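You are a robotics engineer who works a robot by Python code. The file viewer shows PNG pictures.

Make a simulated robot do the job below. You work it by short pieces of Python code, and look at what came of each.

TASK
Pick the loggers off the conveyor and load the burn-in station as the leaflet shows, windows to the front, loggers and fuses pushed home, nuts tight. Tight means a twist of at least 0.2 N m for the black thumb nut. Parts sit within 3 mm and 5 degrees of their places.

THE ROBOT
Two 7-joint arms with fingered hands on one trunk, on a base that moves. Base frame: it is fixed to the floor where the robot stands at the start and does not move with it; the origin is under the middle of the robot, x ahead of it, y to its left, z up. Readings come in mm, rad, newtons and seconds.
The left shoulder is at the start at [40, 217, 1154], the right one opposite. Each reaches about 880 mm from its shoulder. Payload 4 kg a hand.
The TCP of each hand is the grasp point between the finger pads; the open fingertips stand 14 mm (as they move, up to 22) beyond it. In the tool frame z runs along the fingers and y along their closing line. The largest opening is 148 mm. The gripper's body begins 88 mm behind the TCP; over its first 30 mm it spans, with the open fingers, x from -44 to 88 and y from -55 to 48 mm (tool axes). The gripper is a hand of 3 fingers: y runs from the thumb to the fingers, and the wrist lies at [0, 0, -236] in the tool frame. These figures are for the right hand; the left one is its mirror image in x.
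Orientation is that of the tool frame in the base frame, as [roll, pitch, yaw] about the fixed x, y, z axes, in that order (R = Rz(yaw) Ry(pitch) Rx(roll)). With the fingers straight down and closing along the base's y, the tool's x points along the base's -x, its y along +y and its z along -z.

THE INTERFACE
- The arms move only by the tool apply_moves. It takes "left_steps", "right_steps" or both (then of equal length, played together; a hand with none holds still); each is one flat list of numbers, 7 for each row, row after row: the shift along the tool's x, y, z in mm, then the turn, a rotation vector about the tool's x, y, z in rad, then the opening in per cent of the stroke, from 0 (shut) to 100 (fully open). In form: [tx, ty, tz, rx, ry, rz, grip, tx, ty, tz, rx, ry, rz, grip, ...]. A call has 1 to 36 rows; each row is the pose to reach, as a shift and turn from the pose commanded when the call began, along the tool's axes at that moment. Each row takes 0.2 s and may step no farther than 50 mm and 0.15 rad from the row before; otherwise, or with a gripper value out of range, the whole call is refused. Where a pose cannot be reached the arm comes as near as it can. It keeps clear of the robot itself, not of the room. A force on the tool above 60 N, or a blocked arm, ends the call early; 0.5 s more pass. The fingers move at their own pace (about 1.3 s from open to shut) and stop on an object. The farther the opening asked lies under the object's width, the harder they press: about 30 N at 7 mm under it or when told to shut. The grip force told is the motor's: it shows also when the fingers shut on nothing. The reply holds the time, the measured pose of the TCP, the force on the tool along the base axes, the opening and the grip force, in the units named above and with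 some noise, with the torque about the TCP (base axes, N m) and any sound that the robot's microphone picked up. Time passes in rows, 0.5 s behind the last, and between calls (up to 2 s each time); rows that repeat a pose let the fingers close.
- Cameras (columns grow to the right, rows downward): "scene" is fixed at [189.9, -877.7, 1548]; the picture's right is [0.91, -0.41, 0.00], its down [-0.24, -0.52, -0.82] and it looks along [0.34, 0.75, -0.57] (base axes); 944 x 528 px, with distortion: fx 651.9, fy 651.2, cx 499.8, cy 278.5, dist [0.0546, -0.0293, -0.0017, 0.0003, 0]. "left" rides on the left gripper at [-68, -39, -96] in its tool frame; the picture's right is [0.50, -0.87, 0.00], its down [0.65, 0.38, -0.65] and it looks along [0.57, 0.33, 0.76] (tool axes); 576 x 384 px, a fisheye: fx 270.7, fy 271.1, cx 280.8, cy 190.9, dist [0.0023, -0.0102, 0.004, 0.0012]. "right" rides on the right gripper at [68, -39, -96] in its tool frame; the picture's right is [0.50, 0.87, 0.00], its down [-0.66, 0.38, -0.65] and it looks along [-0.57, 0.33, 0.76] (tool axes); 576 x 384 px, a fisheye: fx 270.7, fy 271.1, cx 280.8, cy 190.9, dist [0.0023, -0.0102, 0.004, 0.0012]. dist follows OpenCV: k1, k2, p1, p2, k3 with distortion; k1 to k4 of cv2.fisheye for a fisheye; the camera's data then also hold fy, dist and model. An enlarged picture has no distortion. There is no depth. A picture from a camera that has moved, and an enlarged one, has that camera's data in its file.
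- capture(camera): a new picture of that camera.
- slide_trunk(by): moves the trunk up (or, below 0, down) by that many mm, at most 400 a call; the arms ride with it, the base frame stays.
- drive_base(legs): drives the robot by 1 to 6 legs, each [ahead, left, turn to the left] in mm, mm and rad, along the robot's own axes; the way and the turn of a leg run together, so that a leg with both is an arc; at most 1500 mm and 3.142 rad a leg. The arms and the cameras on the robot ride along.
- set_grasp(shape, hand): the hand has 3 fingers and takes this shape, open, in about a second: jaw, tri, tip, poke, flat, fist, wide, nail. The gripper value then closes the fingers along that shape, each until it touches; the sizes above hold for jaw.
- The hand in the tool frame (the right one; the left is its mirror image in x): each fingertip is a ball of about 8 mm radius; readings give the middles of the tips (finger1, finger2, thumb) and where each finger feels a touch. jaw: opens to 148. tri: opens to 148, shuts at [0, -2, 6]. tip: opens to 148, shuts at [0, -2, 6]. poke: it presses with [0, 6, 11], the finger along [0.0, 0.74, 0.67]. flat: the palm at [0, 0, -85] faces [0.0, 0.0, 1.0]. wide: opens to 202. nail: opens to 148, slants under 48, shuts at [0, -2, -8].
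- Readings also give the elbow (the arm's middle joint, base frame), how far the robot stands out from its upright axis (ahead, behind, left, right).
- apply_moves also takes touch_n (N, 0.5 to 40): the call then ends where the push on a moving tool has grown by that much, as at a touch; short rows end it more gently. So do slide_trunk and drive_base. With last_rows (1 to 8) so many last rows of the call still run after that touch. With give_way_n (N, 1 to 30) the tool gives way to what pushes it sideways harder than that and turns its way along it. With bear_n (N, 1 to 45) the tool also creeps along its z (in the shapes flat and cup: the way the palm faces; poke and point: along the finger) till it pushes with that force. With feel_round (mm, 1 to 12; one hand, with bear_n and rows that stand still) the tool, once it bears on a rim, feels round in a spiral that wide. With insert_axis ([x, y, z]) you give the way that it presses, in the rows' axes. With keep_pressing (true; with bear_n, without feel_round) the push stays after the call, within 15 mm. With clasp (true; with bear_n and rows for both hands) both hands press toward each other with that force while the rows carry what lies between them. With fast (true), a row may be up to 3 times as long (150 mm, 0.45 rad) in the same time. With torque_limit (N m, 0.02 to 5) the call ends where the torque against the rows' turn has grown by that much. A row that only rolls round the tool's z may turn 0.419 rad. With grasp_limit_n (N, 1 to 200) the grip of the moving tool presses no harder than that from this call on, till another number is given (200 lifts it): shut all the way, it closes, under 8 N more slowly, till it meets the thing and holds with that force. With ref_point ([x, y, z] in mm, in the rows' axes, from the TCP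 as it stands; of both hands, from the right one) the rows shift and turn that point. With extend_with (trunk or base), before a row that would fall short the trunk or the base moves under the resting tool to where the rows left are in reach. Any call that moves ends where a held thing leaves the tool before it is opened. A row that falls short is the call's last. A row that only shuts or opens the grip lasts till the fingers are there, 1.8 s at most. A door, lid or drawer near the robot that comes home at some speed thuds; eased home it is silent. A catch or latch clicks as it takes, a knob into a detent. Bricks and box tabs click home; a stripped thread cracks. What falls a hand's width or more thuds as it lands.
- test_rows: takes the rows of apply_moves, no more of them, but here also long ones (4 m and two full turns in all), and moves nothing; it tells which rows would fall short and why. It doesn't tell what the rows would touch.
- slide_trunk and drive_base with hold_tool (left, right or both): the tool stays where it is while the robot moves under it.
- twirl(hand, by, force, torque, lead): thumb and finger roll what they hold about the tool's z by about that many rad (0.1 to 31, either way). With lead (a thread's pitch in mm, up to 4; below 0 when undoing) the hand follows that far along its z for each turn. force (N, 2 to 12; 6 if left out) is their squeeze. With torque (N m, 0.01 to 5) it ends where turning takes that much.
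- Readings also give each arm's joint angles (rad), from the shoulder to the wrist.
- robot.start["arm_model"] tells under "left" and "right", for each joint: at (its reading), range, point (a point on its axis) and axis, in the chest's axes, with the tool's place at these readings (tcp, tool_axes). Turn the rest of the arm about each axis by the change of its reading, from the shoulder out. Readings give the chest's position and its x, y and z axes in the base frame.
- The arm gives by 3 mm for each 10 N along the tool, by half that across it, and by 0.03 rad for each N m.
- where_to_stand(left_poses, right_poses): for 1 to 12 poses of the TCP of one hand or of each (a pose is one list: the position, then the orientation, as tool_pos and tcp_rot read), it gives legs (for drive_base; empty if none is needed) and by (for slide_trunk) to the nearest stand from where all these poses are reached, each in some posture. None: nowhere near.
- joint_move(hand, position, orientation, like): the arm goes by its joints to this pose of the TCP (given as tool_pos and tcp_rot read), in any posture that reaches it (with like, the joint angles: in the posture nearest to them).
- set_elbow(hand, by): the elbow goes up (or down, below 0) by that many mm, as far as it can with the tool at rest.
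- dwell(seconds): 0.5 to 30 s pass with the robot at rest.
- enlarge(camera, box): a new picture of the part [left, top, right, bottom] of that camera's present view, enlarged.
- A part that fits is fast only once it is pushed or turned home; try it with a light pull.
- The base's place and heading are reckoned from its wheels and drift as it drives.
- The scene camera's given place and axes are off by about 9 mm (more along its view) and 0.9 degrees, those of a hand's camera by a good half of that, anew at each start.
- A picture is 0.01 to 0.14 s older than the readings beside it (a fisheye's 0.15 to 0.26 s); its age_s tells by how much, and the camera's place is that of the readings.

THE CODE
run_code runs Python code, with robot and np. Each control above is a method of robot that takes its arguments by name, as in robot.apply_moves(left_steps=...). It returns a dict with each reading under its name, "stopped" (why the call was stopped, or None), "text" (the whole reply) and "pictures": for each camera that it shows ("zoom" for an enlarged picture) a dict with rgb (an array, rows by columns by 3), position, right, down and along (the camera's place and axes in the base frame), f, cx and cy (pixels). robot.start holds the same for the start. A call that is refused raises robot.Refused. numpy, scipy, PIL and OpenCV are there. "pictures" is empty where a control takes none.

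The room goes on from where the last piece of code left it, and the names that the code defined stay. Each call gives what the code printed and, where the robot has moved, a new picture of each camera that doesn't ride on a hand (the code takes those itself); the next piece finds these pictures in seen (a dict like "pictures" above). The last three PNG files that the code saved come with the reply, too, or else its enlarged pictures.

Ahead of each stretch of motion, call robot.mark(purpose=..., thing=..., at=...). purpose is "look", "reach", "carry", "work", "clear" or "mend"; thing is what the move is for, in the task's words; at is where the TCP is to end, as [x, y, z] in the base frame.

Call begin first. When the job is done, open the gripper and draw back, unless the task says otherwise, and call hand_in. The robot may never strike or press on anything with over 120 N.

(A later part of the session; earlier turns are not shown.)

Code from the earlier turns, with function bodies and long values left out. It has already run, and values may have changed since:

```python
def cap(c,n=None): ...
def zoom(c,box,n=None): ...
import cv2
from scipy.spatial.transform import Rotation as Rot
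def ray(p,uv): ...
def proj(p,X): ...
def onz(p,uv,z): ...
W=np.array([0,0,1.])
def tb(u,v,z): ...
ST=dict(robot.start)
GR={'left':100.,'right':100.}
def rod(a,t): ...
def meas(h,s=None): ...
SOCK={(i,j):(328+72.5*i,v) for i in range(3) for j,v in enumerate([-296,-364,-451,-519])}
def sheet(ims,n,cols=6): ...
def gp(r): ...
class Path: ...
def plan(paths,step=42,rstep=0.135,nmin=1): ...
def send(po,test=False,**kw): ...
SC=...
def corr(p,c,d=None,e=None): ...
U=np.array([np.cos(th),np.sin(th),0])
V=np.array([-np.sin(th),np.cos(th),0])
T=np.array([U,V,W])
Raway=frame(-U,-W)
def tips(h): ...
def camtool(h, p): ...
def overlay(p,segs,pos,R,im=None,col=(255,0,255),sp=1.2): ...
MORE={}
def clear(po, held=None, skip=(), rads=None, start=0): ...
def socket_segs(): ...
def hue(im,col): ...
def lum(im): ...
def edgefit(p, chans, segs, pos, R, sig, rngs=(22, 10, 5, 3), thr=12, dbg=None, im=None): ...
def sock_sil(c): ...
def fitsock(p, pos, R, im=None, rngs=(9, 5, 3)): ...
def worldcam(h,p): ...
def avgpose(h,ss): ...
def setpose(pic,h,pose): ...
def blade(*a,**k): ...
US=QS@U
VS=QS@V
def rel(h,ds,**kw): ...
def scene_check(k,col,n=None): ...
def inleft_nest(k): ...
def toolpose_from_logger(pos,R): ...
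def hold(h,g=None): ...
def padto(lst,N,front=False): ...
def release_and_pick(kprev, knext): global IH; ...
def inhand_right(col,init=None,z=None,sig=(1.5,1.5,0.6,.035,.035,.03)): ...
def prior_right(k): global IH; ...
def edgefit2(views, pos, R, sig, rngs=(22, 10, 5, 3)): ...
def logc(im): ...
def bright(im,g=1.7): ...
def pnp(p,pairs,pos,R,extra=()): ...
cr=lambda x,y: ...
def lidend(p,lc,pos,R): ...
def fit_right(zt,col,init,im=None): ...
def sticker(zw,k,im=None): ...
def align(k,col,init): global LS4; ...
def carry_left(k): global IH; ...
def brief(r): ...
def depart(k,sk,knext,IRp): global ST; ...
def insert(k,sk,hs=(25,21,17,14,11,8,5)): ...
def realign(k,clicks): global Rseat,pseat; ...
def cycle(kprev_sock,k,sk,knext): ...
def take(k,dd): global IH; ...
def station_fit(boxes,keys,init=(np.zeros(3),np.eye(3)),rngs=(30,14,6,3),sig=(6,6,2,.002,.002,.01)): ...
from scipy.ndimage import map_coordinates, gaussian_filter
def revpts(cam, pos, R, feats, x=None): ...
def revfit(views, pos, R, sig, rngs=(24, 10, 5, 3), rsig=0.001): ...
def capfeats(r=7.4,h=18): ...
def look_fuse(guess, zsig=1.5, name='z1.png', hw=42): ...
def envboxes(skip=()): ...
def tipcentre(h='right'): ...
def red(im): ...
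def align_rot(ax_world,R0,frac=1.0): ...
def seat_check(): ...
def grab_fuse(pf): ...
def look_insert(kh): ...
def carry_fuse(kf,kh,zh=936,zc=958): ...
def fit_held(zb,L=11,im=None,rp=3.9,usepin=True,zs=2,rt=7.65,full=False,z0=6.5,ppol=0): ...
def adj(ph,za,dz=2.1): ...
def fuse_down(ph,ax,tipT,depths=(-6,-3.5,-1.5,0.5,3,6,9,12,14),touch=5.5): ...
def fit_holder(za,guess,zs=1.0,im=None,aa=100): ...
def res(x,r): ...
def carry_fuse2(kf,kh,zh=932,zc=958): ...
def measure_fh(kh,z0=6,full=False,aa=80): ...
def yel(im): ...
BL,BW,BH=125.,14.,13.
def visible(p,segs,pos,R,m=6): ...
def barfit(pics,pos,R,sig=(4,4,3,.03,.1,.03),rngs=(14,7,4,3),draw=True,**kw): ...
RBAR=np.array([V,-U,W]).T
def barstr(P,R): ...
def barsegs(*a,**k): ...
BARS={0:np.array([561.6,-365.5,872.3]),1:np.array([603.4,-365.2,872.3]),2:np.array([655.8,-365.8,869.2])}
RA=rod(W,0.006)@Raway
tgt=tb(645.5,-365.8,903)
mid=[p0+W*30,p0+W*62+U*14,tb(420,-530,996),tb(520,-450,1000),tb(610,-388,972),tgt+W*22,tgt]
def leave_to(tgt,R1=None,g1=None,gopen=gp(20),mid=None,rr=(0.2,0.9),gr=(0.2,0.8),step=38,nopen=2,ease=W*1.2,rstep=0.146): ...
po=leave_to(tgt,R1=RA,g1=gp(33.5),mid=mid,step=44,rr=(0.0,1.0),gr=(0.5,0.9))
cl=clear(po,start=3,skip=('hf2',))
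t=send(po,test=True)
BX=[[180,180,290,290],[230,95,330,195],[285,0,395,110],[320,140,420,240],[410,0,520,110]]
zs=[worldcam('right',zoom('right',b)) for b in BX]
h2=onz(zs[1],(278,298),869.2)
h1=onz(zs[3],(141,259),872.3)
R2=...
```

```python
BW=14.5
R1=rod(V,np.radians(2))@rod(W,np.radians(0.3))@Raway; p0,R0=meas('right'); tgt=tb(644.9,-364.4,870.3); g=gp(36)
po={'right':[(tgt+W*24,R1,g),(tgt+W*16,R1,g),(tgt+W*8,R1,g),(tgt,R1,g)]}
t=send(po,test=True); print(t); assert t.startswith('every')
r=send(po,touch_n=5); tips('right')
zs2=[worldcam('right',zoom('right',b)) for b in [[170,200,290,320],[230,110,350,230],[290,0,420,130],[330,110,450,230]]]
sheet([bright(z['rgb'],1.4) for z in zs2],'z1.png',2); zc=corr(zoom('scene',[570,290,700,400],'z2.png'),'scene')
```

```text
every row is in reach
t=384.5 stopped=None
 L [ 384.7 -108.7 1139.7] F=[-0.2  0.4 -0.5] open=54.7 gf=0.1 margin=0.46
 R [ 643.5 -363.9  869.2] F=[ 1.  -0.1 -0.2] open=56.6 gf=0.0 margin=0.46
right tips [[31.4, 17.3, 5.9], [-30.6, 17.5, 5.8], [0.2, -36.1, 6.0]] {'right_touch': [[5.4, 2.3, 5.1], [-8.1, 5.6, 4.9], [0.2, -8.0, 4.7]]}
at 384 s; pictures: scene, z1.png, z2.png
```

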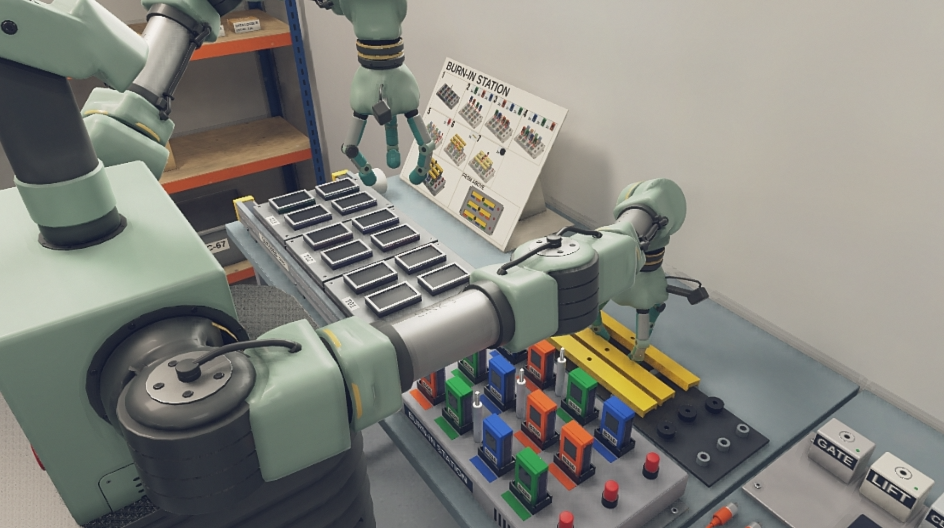

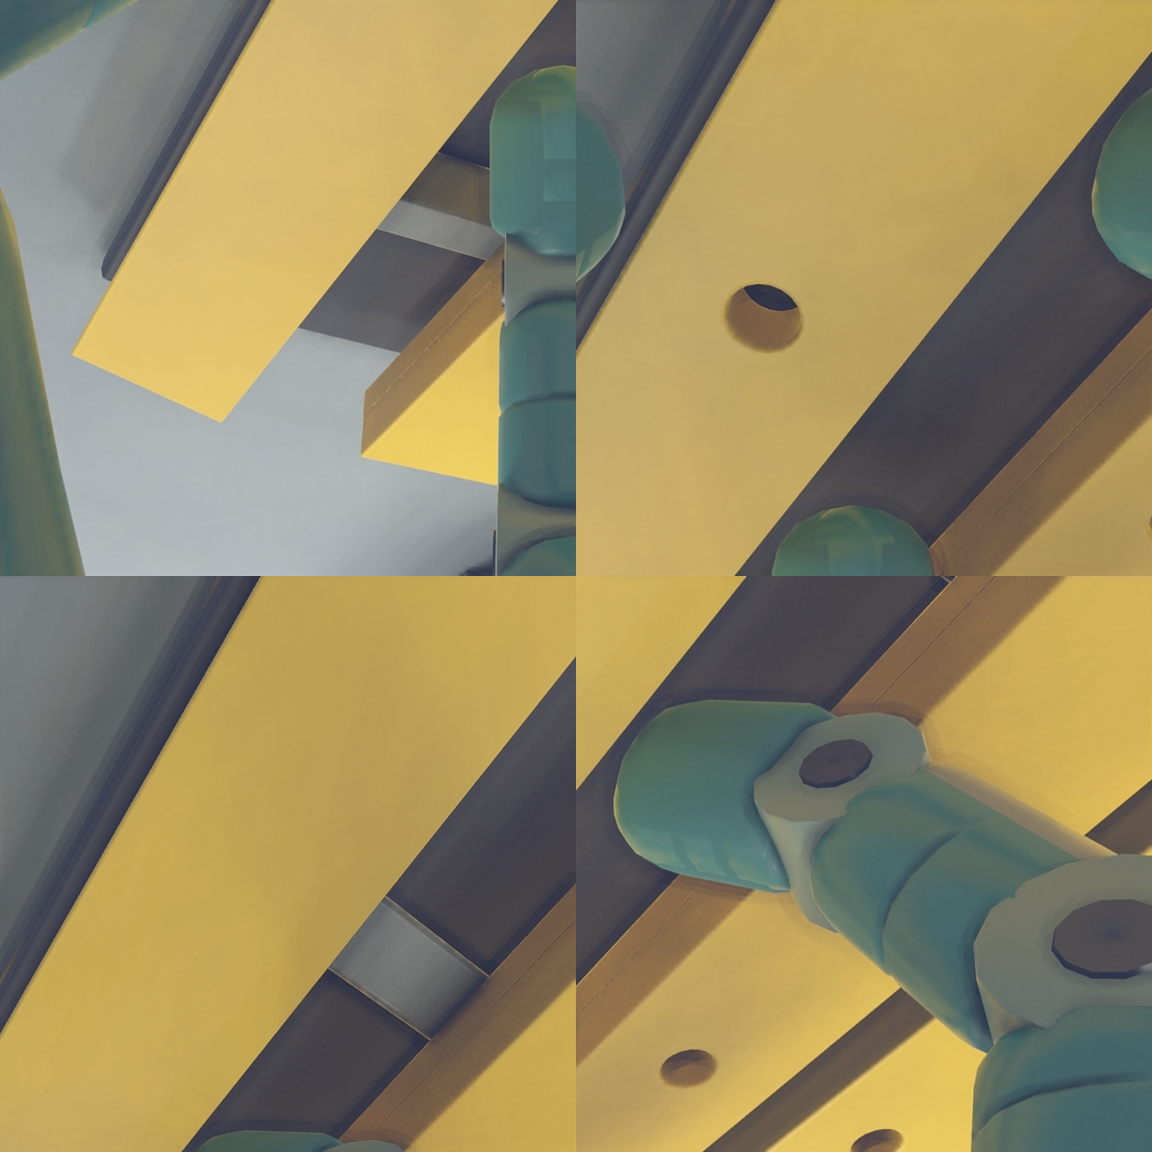

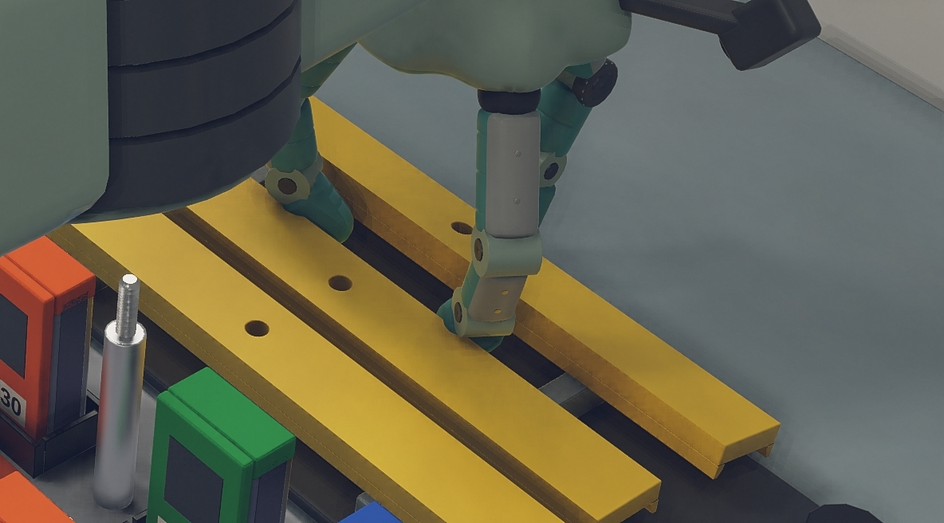

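```python
h2=onz(zs2[1],(188,317),870.3); print(T@h2)
P2,R2,q,im=barfit(zs2[:3],h2,R2 if False else rod(V,np.radians(12))@rod(W,0.005)@RBAR,sig=(3,3,3,.01,.01,.02),rngs=(16,8,4,3),HR=3.75); print(barstr(P2,R2),q)
p0,R0=meas('right'); print('bar in tool',R0.T@(P2-p0))
gc=gp(22)
r=rel('right',[(W*0,gc)]*5,grasp_limit_n=22); tips('right')
zs2=[worldcam('right',zoom('right',b)) for b in [[170,200,290,320],[230,110,350,230],[290,0,420,130]]]
zc=corr(zoom('scene',[570,290,700,400],'z2.png'),'scene'); sheet([bright(z['rgb'],1.4) for z in zs2],'z1.png',3)
```

```text
[ 653.81 -366.82  870.3 ]
uvz [ 653.5 -365.9  869.3] yaw 0.36 pitch(+V up) -0.12 roll(top to +U) 12.10 ['100/0.3 100/0.1 100/-0.4 100/-0.1', '100/-0.5 100/-0.4 100/0.4 100/1.2 50/1.3 66/1.8 66/1.6 66/1.3 100/0.2 100/0.4', '100/0.0 100/0.2']
bar in tool [ 2.01 -9.92 -0.42]
t=386.2 stopped=None
 L [ 385.  -108.7 1139.7] F=[ 0.4 -0.3 -0.1] open=54.7 gf=0.0 margin=0.46
 R [ 644.3 -364.6  868.2] F=[2.7 0.6 0.2] open=36.6 gf=22.2 margin=0.46
  >> left_mean force: [-0.02, 0.24, 0.11]
  >> right_mean force: [2.11, 0.72, 0.01]
right tips [[6.4, 9.6, -0.7], [-7.2, 10.0, -0.5], [-0.1, -28.7, 4.9]] {'right_touch': [[7.7, 5.1, 1.6], [-7.2, 4.9, 1.5], [0.0, -24.2, 4.1]]}
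at 386 s; pictures: scene, z2.png, z1.png
```

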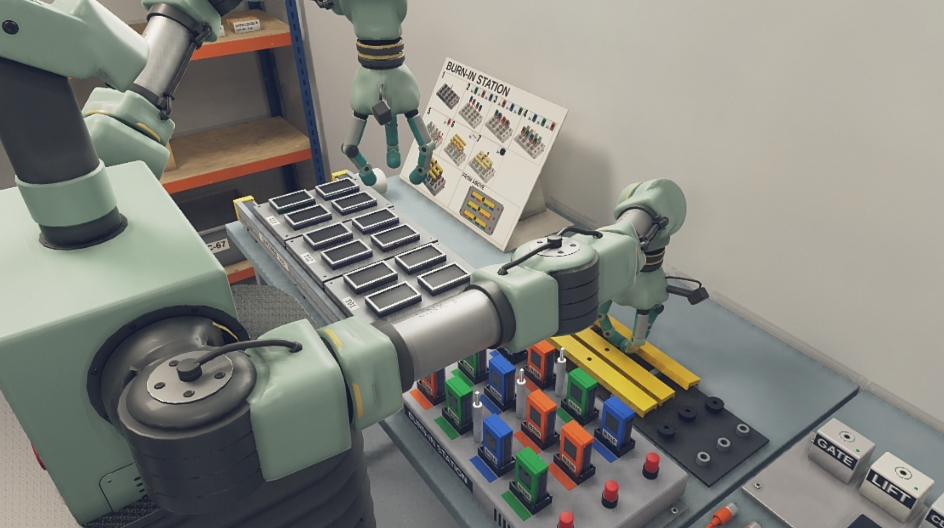

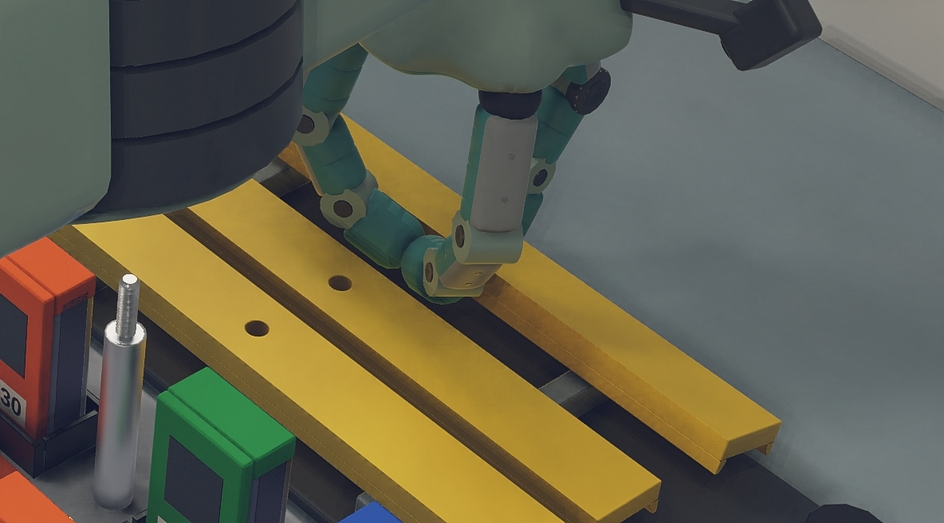

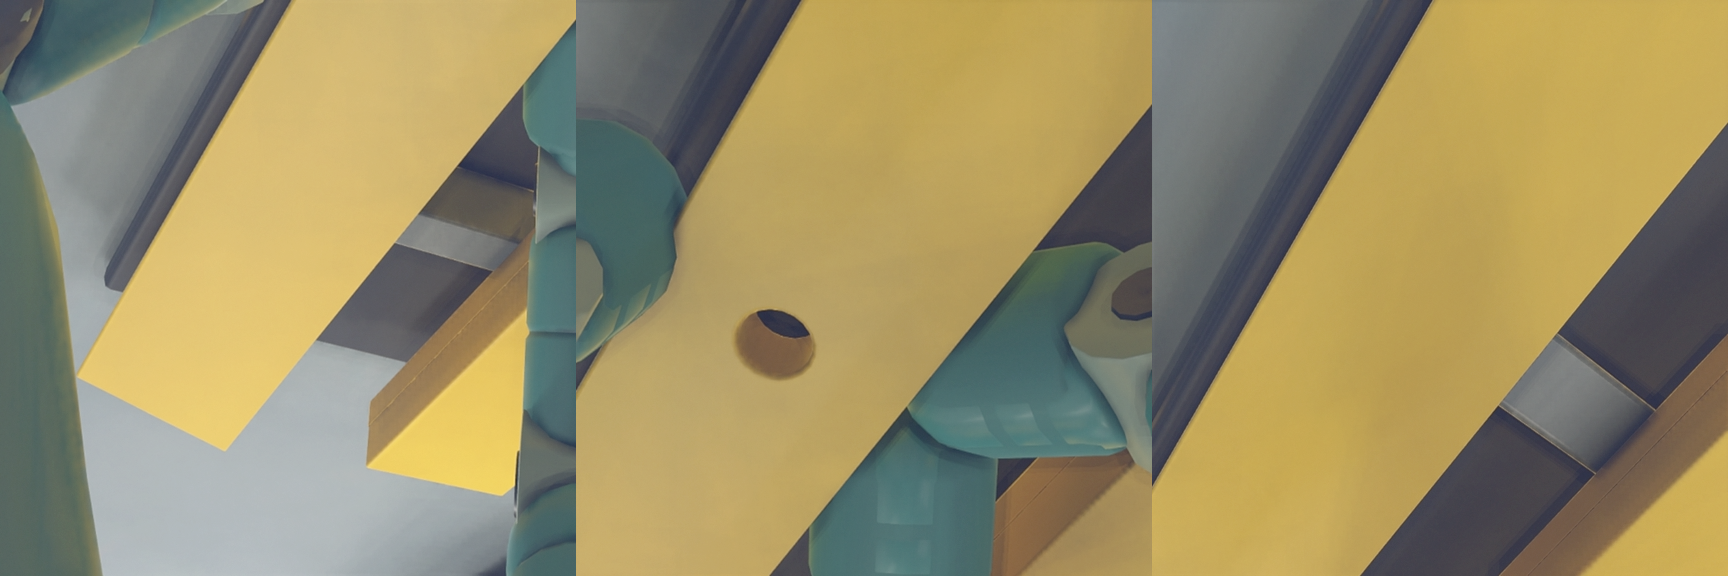

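```python
def find_hole(z,guess_px,rad=90):
    f=gaussian_filter(z['rgb'].astype(np.float32),(1,1,0)); x0,y0=[int(a) for a in guess_px]
    G=f[...,1]; m=np.zeros(G.shape,np.uint8); cv2.circle(m,(x0,y0),rad,1,-1); Y=(yel(z['rgb'])>60)&(m>0); ref=np.percentile(G[Y],70)
    B=((G<ref*0.86)&(m>0)).astype(np.uint8); B=cv2.morphologyEx(B,cv2.MORPH_OPEN,np.ones((3,3),np.uint8))
    cs,_=cv2.findContours(B,cv2.RETR_EXTERNAL,cv2.CHAIN_APPROX_NONE); bestc=None
    for c in cs:
        if len(c)<40: continue
        e=cv2.fitEllipse(c); fill=cv2.contourArea(c)/(np.pi*e[1][0]*e[1][1]/4+1e-6)
        if 0.92<fill<1.08 and e[1][0]>0.5*e[1][1] and (bestc is None or e[1][0]>bestc[1][0]): bestc=e
    return np.array(bestc[0]) if bestc else None
HBX=[[170,200,290,320],[230,110,350,230],[290,0,420,130]]
def bar_in_hand(pos,R,name='z1.png',sig=(3,3,3,.03,.08,.03),boxes=HBX):
    # pos,R: guess in the tool frame
    zz=[camtool('right',zoom('right',b)) for b in boxes]; c=find_hole(zz[1],proj(zz[1],pos)[0])
    if c is not None: o,d=ray(zz[1],c); pos=o+d*(pos[2]-o[2])/d[2]
    P,Rn,q,im=barfit(zz,pos,R,sig=sig,rngs=(30,16,8,4,3),HR=3.85)
    sheet(im,name,3); p0,R0=meas('right'); print('in tool',P,'| world',barstr(p0+R0@P,R0@Rn),q); return P,Rn
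p0,R0=meas('right'); HP,HRr=bar_in_hand(R0.T@(P2-p0)-[0,0,1],R0.T@R2)
```

```text
in tool [ 2.03 -8.48 -3.86] | world uvz [ 652.9 -366.6  871.8] yaw 0.52 pitch(+V up) 0.24 roll(top to +U) 12.85 ['100/-0.0 100/1.0 100/0.4 100/0.4 100/0.6 50/-1.5', '100/-0.3 100/-0.3 56/-0.7 100/0.3 100/0.5 66/1.2 100/0.3 50/1.5 66/1.5 66/1.0 100/0.2', '100/-0.0 100/-0.2 100/0.2 100/0.1']
at 386 s; pictures: z1.png
```

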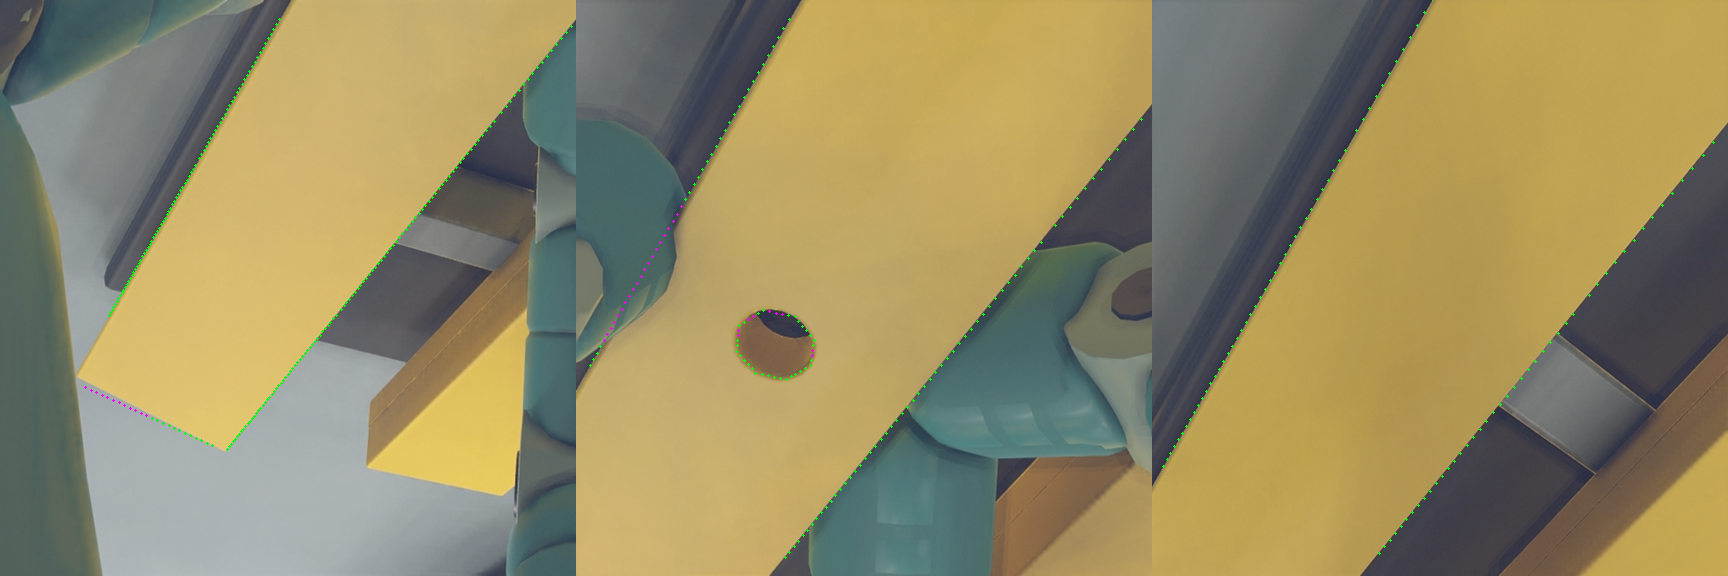

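```python
BW=14.62
def bar_in_hand(pos,R,name='z1.png',sig=(3,3,3,.03,.08,.03),boxes=HBX,rolls=(-3,0,3)):
    zz=[camtool('right',zoom('right',b)) for b in boxes]; c=find_hole(zz[1],proj(zz[1],pos)[0])
    if c is not None: o,d=ray(zz[1],c); pos=o+d*(pos[2]-o[2])/d[2]
    res=[]
    for ro in rolls:
        P,Rn,q,im=barfit(zz,pos,R@rod([1,0,0],np.radians(ro)),sig=sig,rngs=(30,16,8),HR=3.85)
        P,Rn,q,im=barfit(zz,P,Rn,sig=sig,rngs=(8,8,4,3),HR=3.85)
        v=[[float(y) for y in x.split('/')] for s_ in q for x in s_.split()]; res.append((np.mean([a-10*min(abs(b),2) for a,b in v]),P,Rn,q,im))
    sc,P,Rn,q,im=max(res,key=lambda x:x[0])
    sheet(im,name,3); p0,R0=meas('right'); print('in tool',P,'| world',barstr(p0+R0@P,R0@Rn),q,[round(x[0]) for x in res]); return P,Rn
HP,HRr=bar_in_hand(HP,HRr,rolls=(0,2,4))
POST={k:np.array([x,-407.2])+[3.0,1.1] for k,x in enumerate((321.,391.,461.))}
RBS=np.array([VS,-US,W]).T
def bar_pose_to_tool(Pw,Rw): R=Rw@HRr.T; return Pw-R@HP,R
def carry_bar(k,kb,zh=994):
    p0,R0=meas('right'); tgt,R1=bar_pose_to_tool(tb(*POST[k],zh),RBS); q=T@p0; qt=T@tgt
    pts=[p0+W*22+U*0.5,p0+W*62-U*8,tb(q[0]-48 if q[0]>590 else q[0]-25,q[1]-10,qt[2]-14),tb(min(qt[0]+48,q[0]-60),qt[1]+4,qt[2]+7),tgt+W*3+U*10,tgt]
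    po=plan([Path('right',pts,R1,GR['right'],rr=(0.12,0.9))],step=36)
    print([tuple(int(round(y)) for y in T@x[0]) for x in po['right']])
    MORE.pop('bar%d'%kb,None)
    cl=clear(po,held=('right',HP,HRr,(125,14.5,6.5),(0,0,-6.5)),start=1); t=send(po,test=True); print(t)
    return po,cl,tgt,t.startswith('every')
MORE['bar1']=(tb(599,-365,866.3),(14.5,125,6.7)); MORE['bar0']=(tb(560,-365,866.3),(14.5,125,6.7))
po,cl,tgt,ok=carry_bar(2,2)
```

```text
in tool [ 1.49 -8.29 -3.11] | world uvz [ 652.7 -366.1  871. ] yaw 0.52 pitch(+V up) 0.32 roll(top to +U) 14.38 ['100/-0.2 100/0.4 100/-0.2 100/0.0', '100/-0.5 100/-0.5 100/0.5 100/0.8 50/2.3 83/1.1 66/1.3 100/0.8 100/0.7 100/0.4', '100/0.1 100/0.2'] [88, 87, 86]
[(644, -365, 879), (642, -365, 903), (630, -366, 934), (609, -371, 960), (581, -379, 976), (550, -388, 986), (518, -396, 992), (487, -403, 994), (466, -404, 991), (457, -405, 989)]
clearance [(5.9, 'held:post2', 9), (6.0, 'r:post2', 8), (14.1, 'r:bar1', 1), (21.2, 'r:L21', 9), (21.6, 'r:L22', 9)] rows 10
every row is in reach
at 386 s; pictures: scene, z1.png
```

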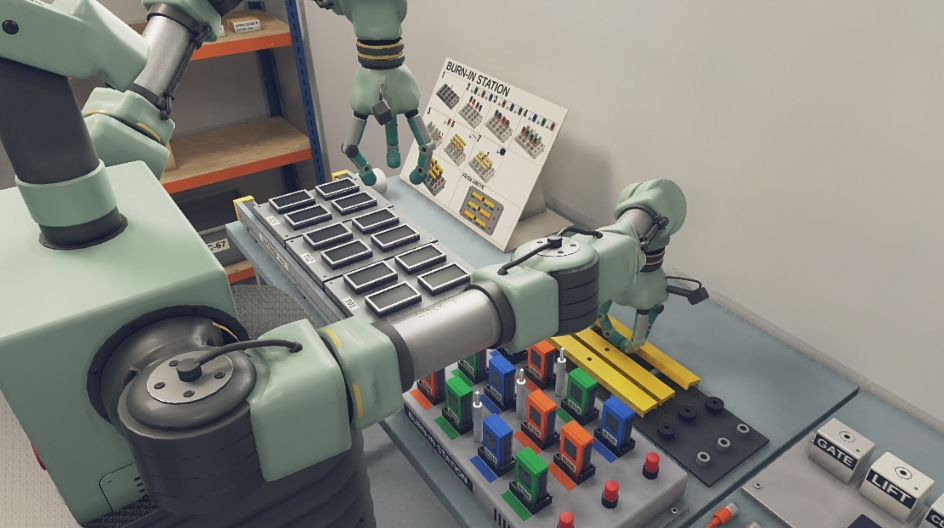

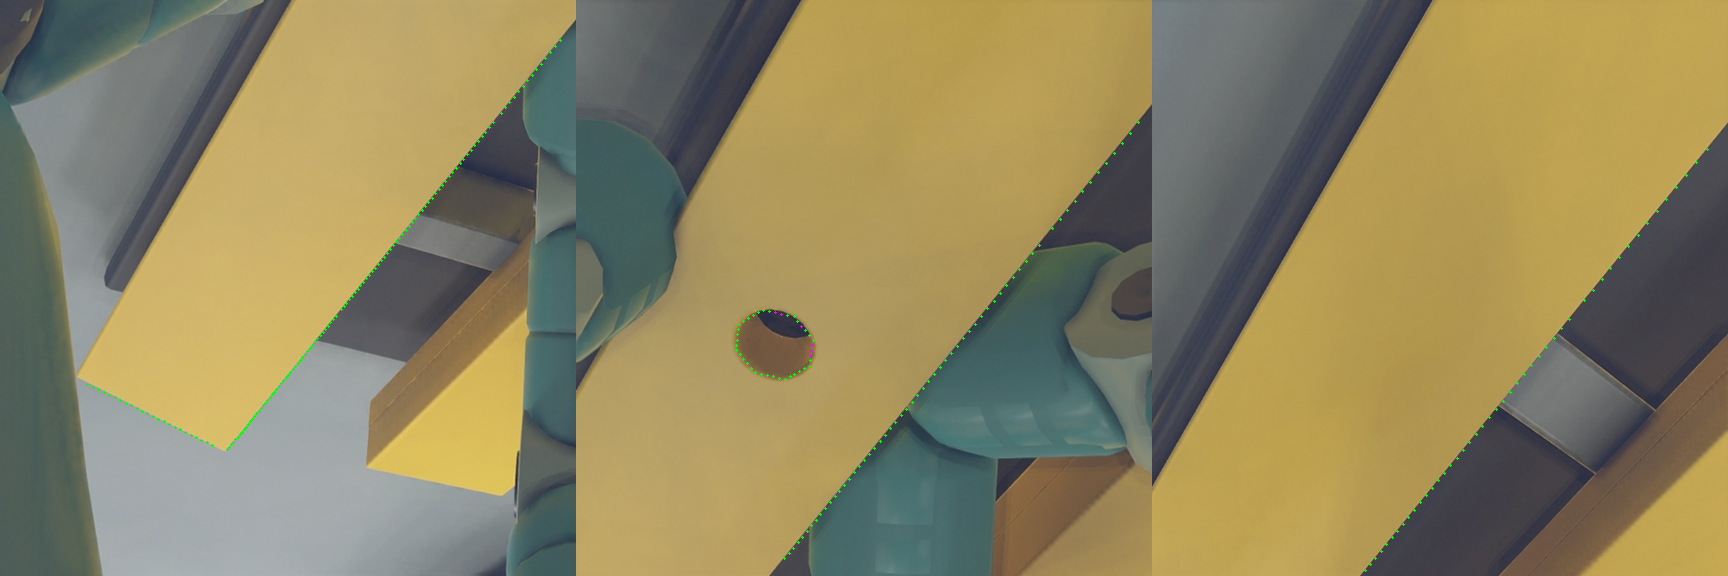

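```python
def barsegs(cam,pos,R,xr=(-BL,BL),ends=True,crease=True,hole=True,n=5,HR=3.85):
    c=R.T@(cam-pos); S=[]; xs=np.linspace(xr[0],xr[1],n+1)
    for a,b in zip(xs,xs[1:]):
        for s in(1,-1):
            if c[1]*s>BW:
                S.append(((a+1,s*BW,-BH),(b-1,s*BW,-BH),(0,s,0),0))
                if crease and c[1]*s>BW+10: S.append(((a+1,s*(BW-.3),0),(b-1,s*(BW-.3),0),(0,s,0),1))
            else: S.append(((a+1,s*BW,0),(b-1,s*BW,0),(0,s,0),0))
    if ends:
        for s in(1,-1):
            for y0,y1 in((-13,-1),(1,13)): S.append(((s*BL,y0,0),(s*BL,y1,0),(s,0,0),0 if c[0]*s<BL else 1))
    if hole:
        an=np.linspace(0,2*np.pi,13)
        for a,b in zip(an,an[1:]):
            m=(a+b)/2; k=1.02
            S.append((np.array([np.cos(a),np.sin(a),0])*HR*k,np.array([np.cos(b),np.sin(b),0])*HR*k,(np.cos(m),np.sin(m),0),1))
    return [(np.array(a,float),np.array(b,float),-np.array(d,float),ch) for a,b,d,ch in S]
HP,HRr=bar_in_hand(HP,HRr,rolls=(-1.5,0,1.5))
po,cl,tgt,ok=carry_bar(2,2,995); assert ok and cl>4
robot.mark(purpose='carry',thing='yellow bar',at=[float(x) for x in tgt-W*36])
r=send(po); tips('right'); pr=cap('right','r.png')
HP,HRr=bar_in_hand(HP,HRr)
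```

```text
in tool [ 1.53 -8.3  -3.05] | world uvz [ 652.7 -366.1  871. ] yaw 0.49 pitch(+V up) 0.34 roll(top to +U) 14.96 ['100/-0.1 100/0.5 100/0.3 100/-0.0 100/-0.1 100/-0.2 100/0.0', '100/-0.5 100/-0.6 50/-1.0 100/0.8 83/1.5 100/1.5 33/2.4 66/1.2 100/0.6 100/0.8 100/0.8 100/0.5 66/0.5 100/0.5 100/0.5', '100/0.1 100/0.1 100/-0.0'] [86, 86, 85]
[(644, -365, 879), (642, -365, 903), (630, -366, 934), (609, -371, 960), (581, -379, 977), (550, -388, 987), (518, -396, 993), (487, -402, 995), (466, -404, 992), (457, -405, 990)]
clearance [(6.5, 'r:post2', 8), (6.9, 'held:post2', 9), (14.1, 'r:bar1', 1), (22.0, 'r:L21', 9), (22.4, 'r:L22', 9)] rows 10
every row is in reach
t=389.5 stopped=None
 L [ 384.7 -109.3 1140.4] F=[-0.6 -0.4  0.5] open=54.7 gf=0.1 margin=0.46
 R [ 455.  -403.6  990.5] F=[-0.4  0.1 -1.7] open=36.1 gf=22.6 margin=0.45
right tips [[5.7, 10.7, -1.0], [-7.3, 10.9, -0.1], [-0.5, -28.1, 5.7]] {'right_touch': [[5.1, 6.6, 1.9], [-5.9, 6.9, 0.9], [0.2, -22.9, 3.9]]}
in tool [ 1.34 -7.4  -3.29] | world uvz [ 461.5 -404.9  995.4] yaw -0.38 pitch(+V up) -1.53 roll(top to +U) -0.72 ['100/-0.0 100/0.2 100/0.1 100/0.5 100/0.5 100/-0.2 100/-0.1', '100/-0.4 54/-1.0 100/0.1 100/0.5 100/0.5 100/0.4 100/0.4 100/0.3 100/0.4 100/0.5 100/0.2 100/0.3 100/0.5 100/0.5', '100/-0.1 100/0.1 100/0.1 100/-0.1'] [95, 95, 95]
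at 390 s; pictures: scene, r.png, z1.png
```

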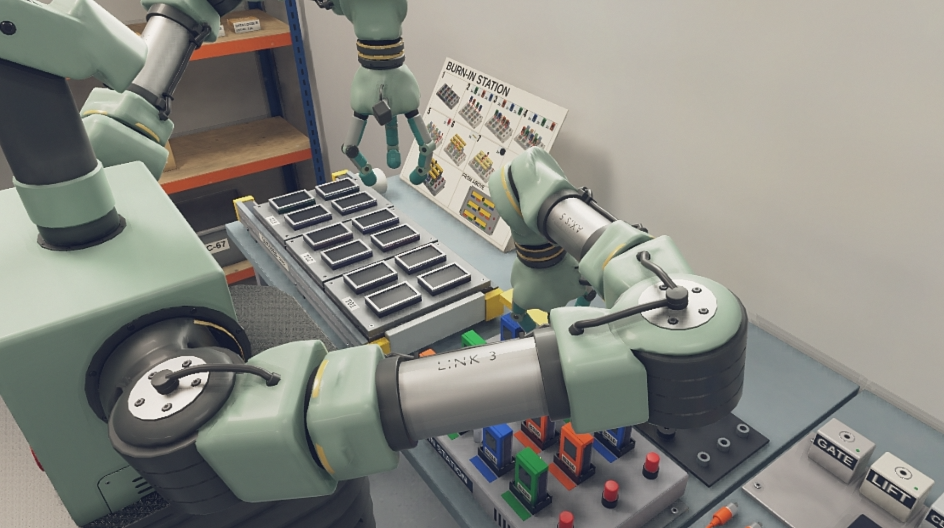

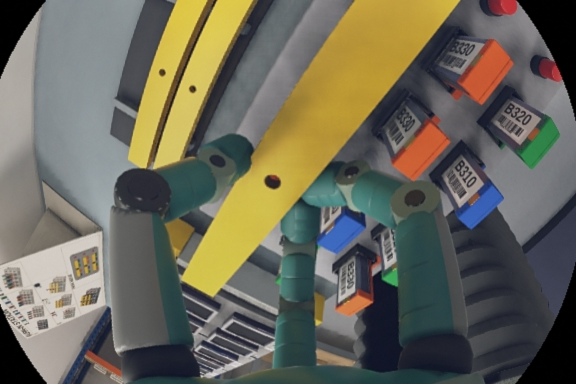

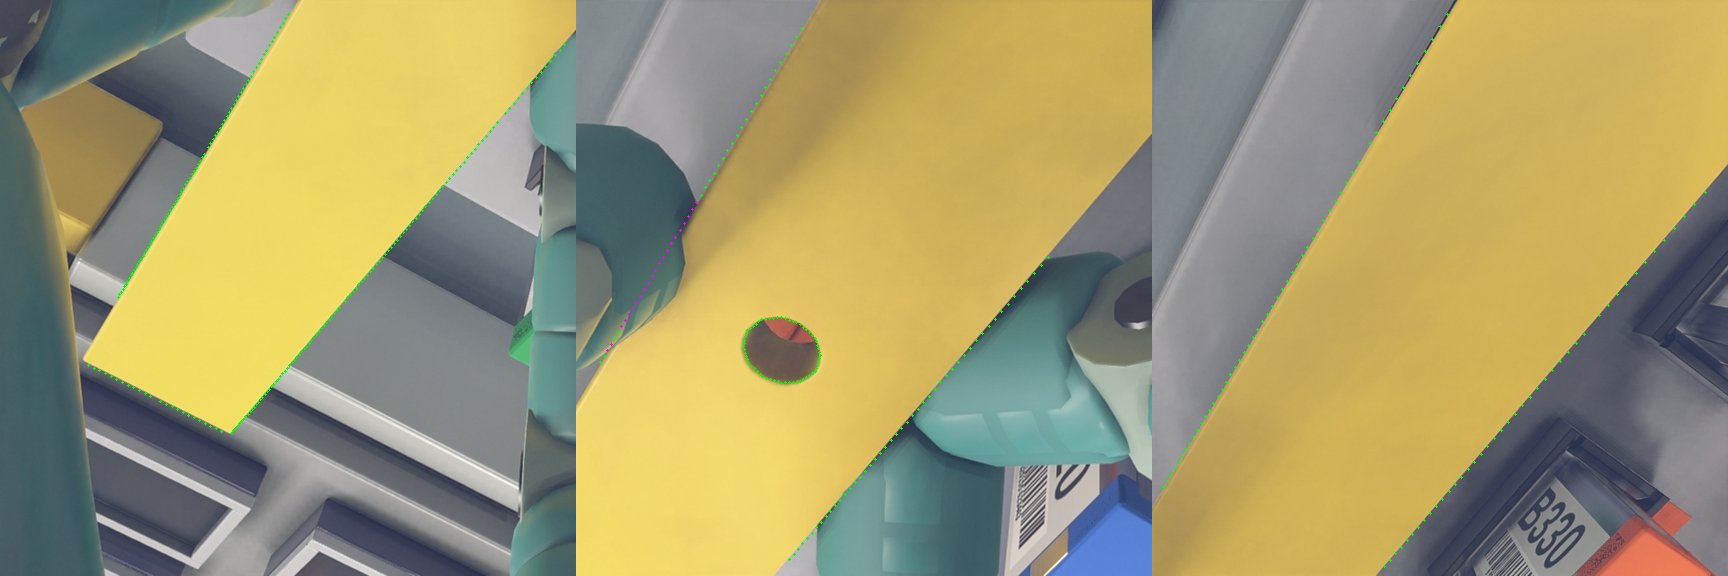

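```python
zl=[worldcam('right',zoom('right',b)) for b in [[360,85,470,195],[415,10,525,120],[420,130,520,230],[470,70,570,170],[305,185,385,265],[320,235,400,315]]]
ims=[]
for z in zl:
    im=bright(z['rgb'],1.4)
    for k in SOCK:
        c=tb(SOCK[k][0]+3,SOCK[k][1]+1.1,950.8); sg=[(np.array(a,float),np.array(b,float)) for a,b in[((-10,-18,0),(10,-18,0)),((10,-18,0),(10,18,0)),((10,18,0),(-10,18,0)),((-10,18,0),(-10,-18,0))]]
        im=overlay(z,sg,c,np.array([US,VS,W]).T,im,(255,255,255),1.5)
    ims.append(im)
sheet(ims,'z1.png',3); print({k:np.round(v,1) for k,v in SOCK.items()},SC)
```

```text
{(0, 0): array([ 320.5, -299.2]), (0, 1): array([ 321., -365.]), (0, 2): array([ 321.2, -449. ]), (0, 3): array([ 321.7, -514.9]), (1, 0): array([ 390.5, -298.7]), (1, 1): array([ 390.9, -364.7]), (1, 2): array([ 391.2, -448.6]), (1, 3): array([ 391.7, -514.6]), (2, 0): array([ 460.5, -298.3]), (2, 1): array([ 460.9, -364.2]), (2, 2): array([ 461.4, -448.3]), (2, 3): array([ 461.6, -514.3])} {(2, 0): 'b', (2, 1): 'o', (2, 2): 'g', (2, 3): 'b', (1, 0): 'g', (1, 1): 'b', (1, 2): 'o', (1, 3): 'o', (0, 0): 'o', (0, 1): 'g', (0, 2): 'b', (0, 3): 'g'}
at 390 s; pictures: z1.png
```

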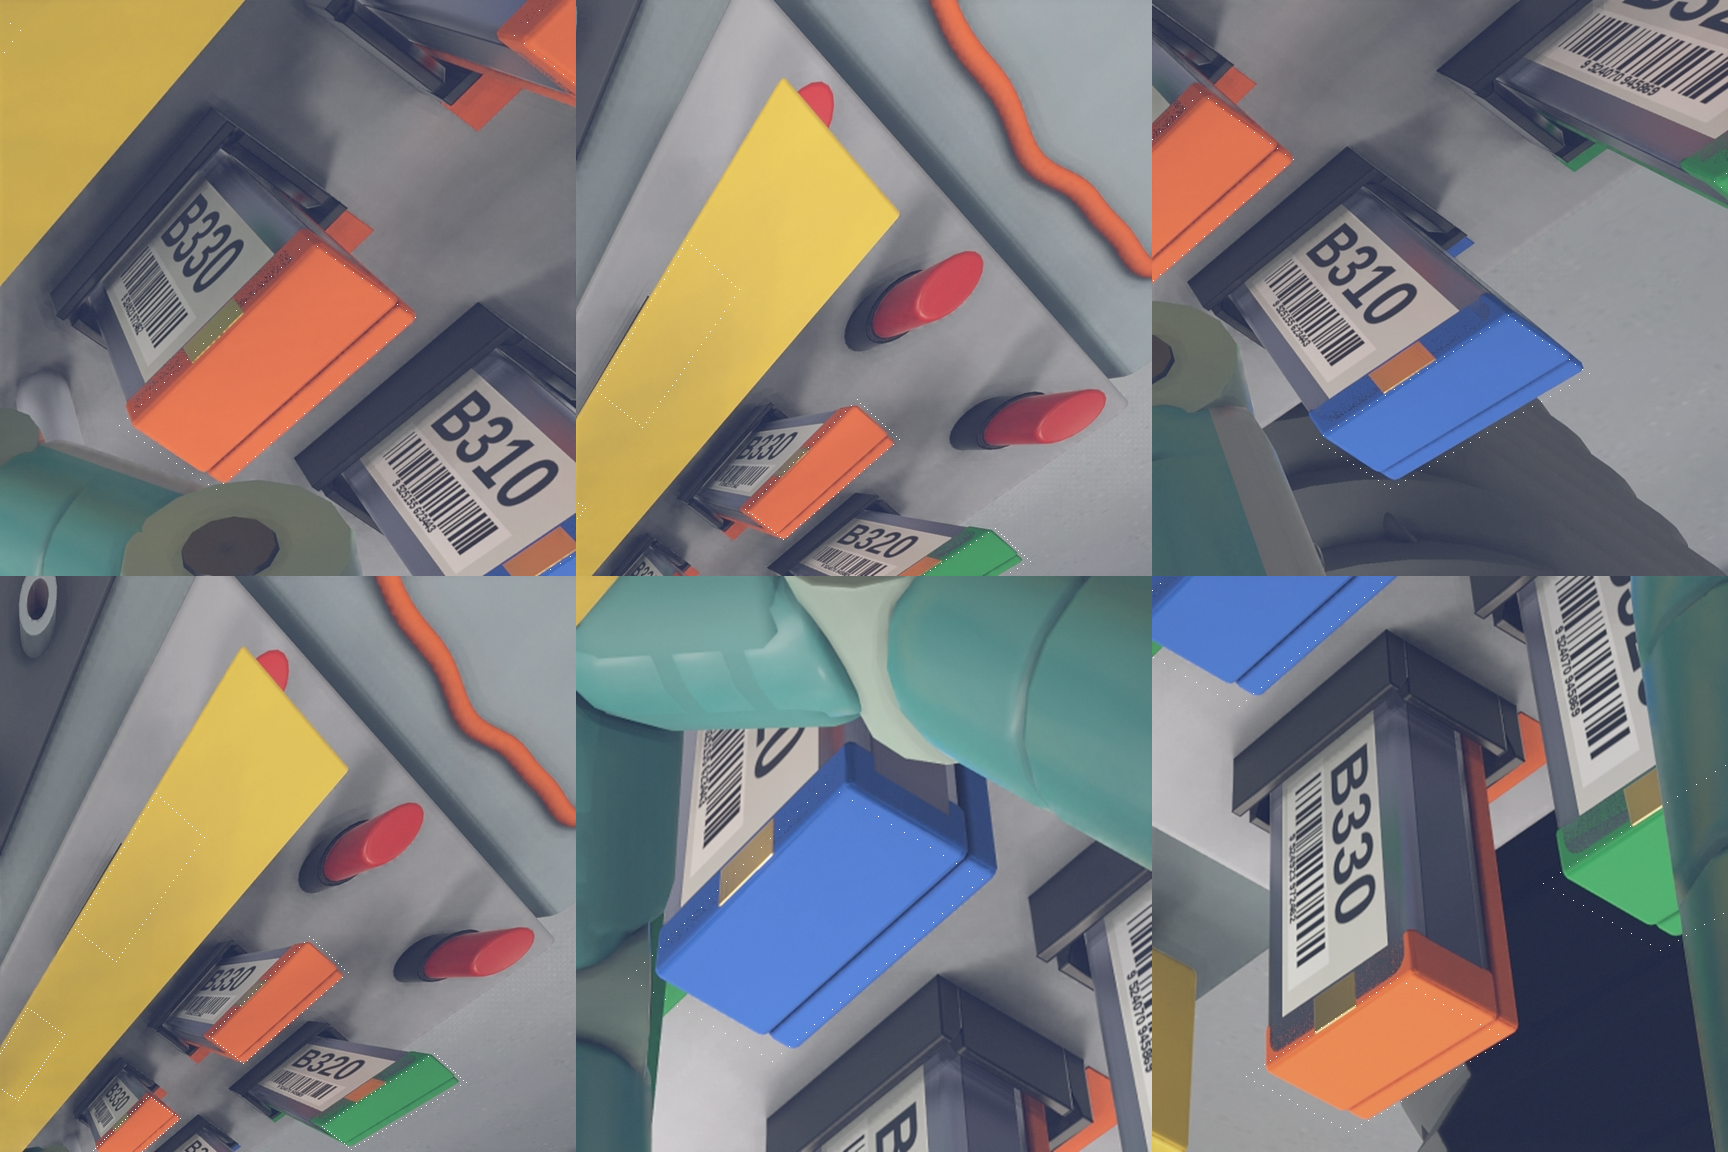

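```python
RS=np.array([US,VS,W]).T
COLV=np.array([108.,42,-42,-108])
def topsegs(cam,pos,R,keys):
    # station frame: origin on the back post's axis at the logger tops; x along US, y along VS
    c=R.T@(cam-pos); S=[]
    for k in keys:
        o=np.array([(k[0]-2)*70.,COLV[k[1]],0]); d=c-o; ch='ogb'.index(SC[k]); e=0.25
        if d[0]>-10: S.append((o+[-10+e,-16,-e],o+[-10+e,16,-e],np.array([1.,0,0]),ch))
        if d[0]<10: S.append((o+[10-e,-16,-e],o+[10-e,16,-e],np.array([-1.,0,0]),ch))
        if d[1]>-18: S.append((o+[-5,-18+e,-e],o+[8,-18+e,-e],np.array([0,1.,0]),ch))
        if d[1]<18: S.append((o+[-5,18-e,-e],o+[8,18-e,-e],np.array([0,-1.,0]),ch))
        if d[0]>25: S.append((o+[10-.3,-15,-.3],o+[10-.3,15,-.3],np.array([-1.,0,0]),3))
    return S
def rowfit(pk,pos,R=RS,sig=(4,4,3,.004,.004,.01),rngs=(20,10,5,3)):
    views=[]
    for p,keys in pk:
        sg=visible(p,topsegs(p['position'],pos,R,keys),pos,R)
        if sg: views.append((p,[hue(p['rgb'],c) for c in 'ogb']+[logc(p['rgb'])],sg,1,bright(p['rgb'],1.4)))
    P,Rn,q=edgefit2(views,pos,R,sig,rngs=rngs); return P,Rn,q,[v[4] for v in views]
pk=[(zl[0],[(1,2)]),(zl[1],[(1,3)]),(zl[2],[(0,2)]),(zl[3],[(1,3),(0,3)]),(zl[4],[(1,1)]),(zl[5],[(0,0)])]
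PS,RSn,q,ims=rowfit(pk,tb(*POST[2],950.8)); print(T@PS,np.degrees(T@Rot.from_matrix(RSn@RS.T).as_rotvec()),q); sheet(ims,'z2.png',3)
HBX=[[170,200,290,320],[230,110,350,230],[290,0,420,130],[415,10,525,120]]
HP,HRr=bar_in_hand(HP,HRr,boxes=HBX,rolls=(0,))
p0,R0=meas('right')
def relbar(k):
    p0,R0=meas('right'); Pb=p0+R0@HP; Rb=R0@HRr; post=PS+RSn@[(k-2)*70,0,0]; d=RSn.T@(Pb+Rb@[0,0,-8]-post); Rt=np.array([RSn[:,1],-RSn[:,0],RSn[:,2]]).T
    print('hole bottom rel. post axis / logger top',d,'turn needed (about u,v,z)',np.degrees(RSn.T@Rot.from_matrix(Rt@Rb.T).as_rotvec())); return post,Rt
post,Rt=relbar(2)
```

```text
[ 461.94 -405.38  949.13] [ 0.07 -0.19  0.16] ['100/0.9 30/2.2 100/0.6', '100/0.5 100/0.4 100/0.6', '100/-0.0 0/2.1 96/1.5', '100/0.6 100/0.4 100/0.5 100/-0.9 100/-0.4 100/0.5', '100/0.2 100/-0.4 100/0.3', '100/0.5 100/-0.0 83/0.5']
in tool [ 1.25 -7.36 -3.18] | world uvz [ 461.4 -404.8  995.3] yaw -0.39 pitch(+V up) -1.50 roll(top to +U) -0.52 ['100/-0.0 100/0.3 100/0.2 100/0.5 100/0.5 100/0.0 100/-0.2', '100/-0.4 55/-0.9 100/0.1 100/0.5 100/0.5 100/0.4 100/0.4 100/0.4 100/0.4 100/0.6 100/0.2 100/0.3 100/0.5 100/0.5', '100/-0.0 100/0.1 100/0.0', '100/0.5 100/1.0 100/0.5 100/0.0 100/-0.2'] [95]
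hole bottom rel. post axis / logger top [-0.29  0.41 38.15] turn needed (about u,v,z) [1.57 0.33 0.82]
at 390 s; pictures: z2.png, z1.png
```

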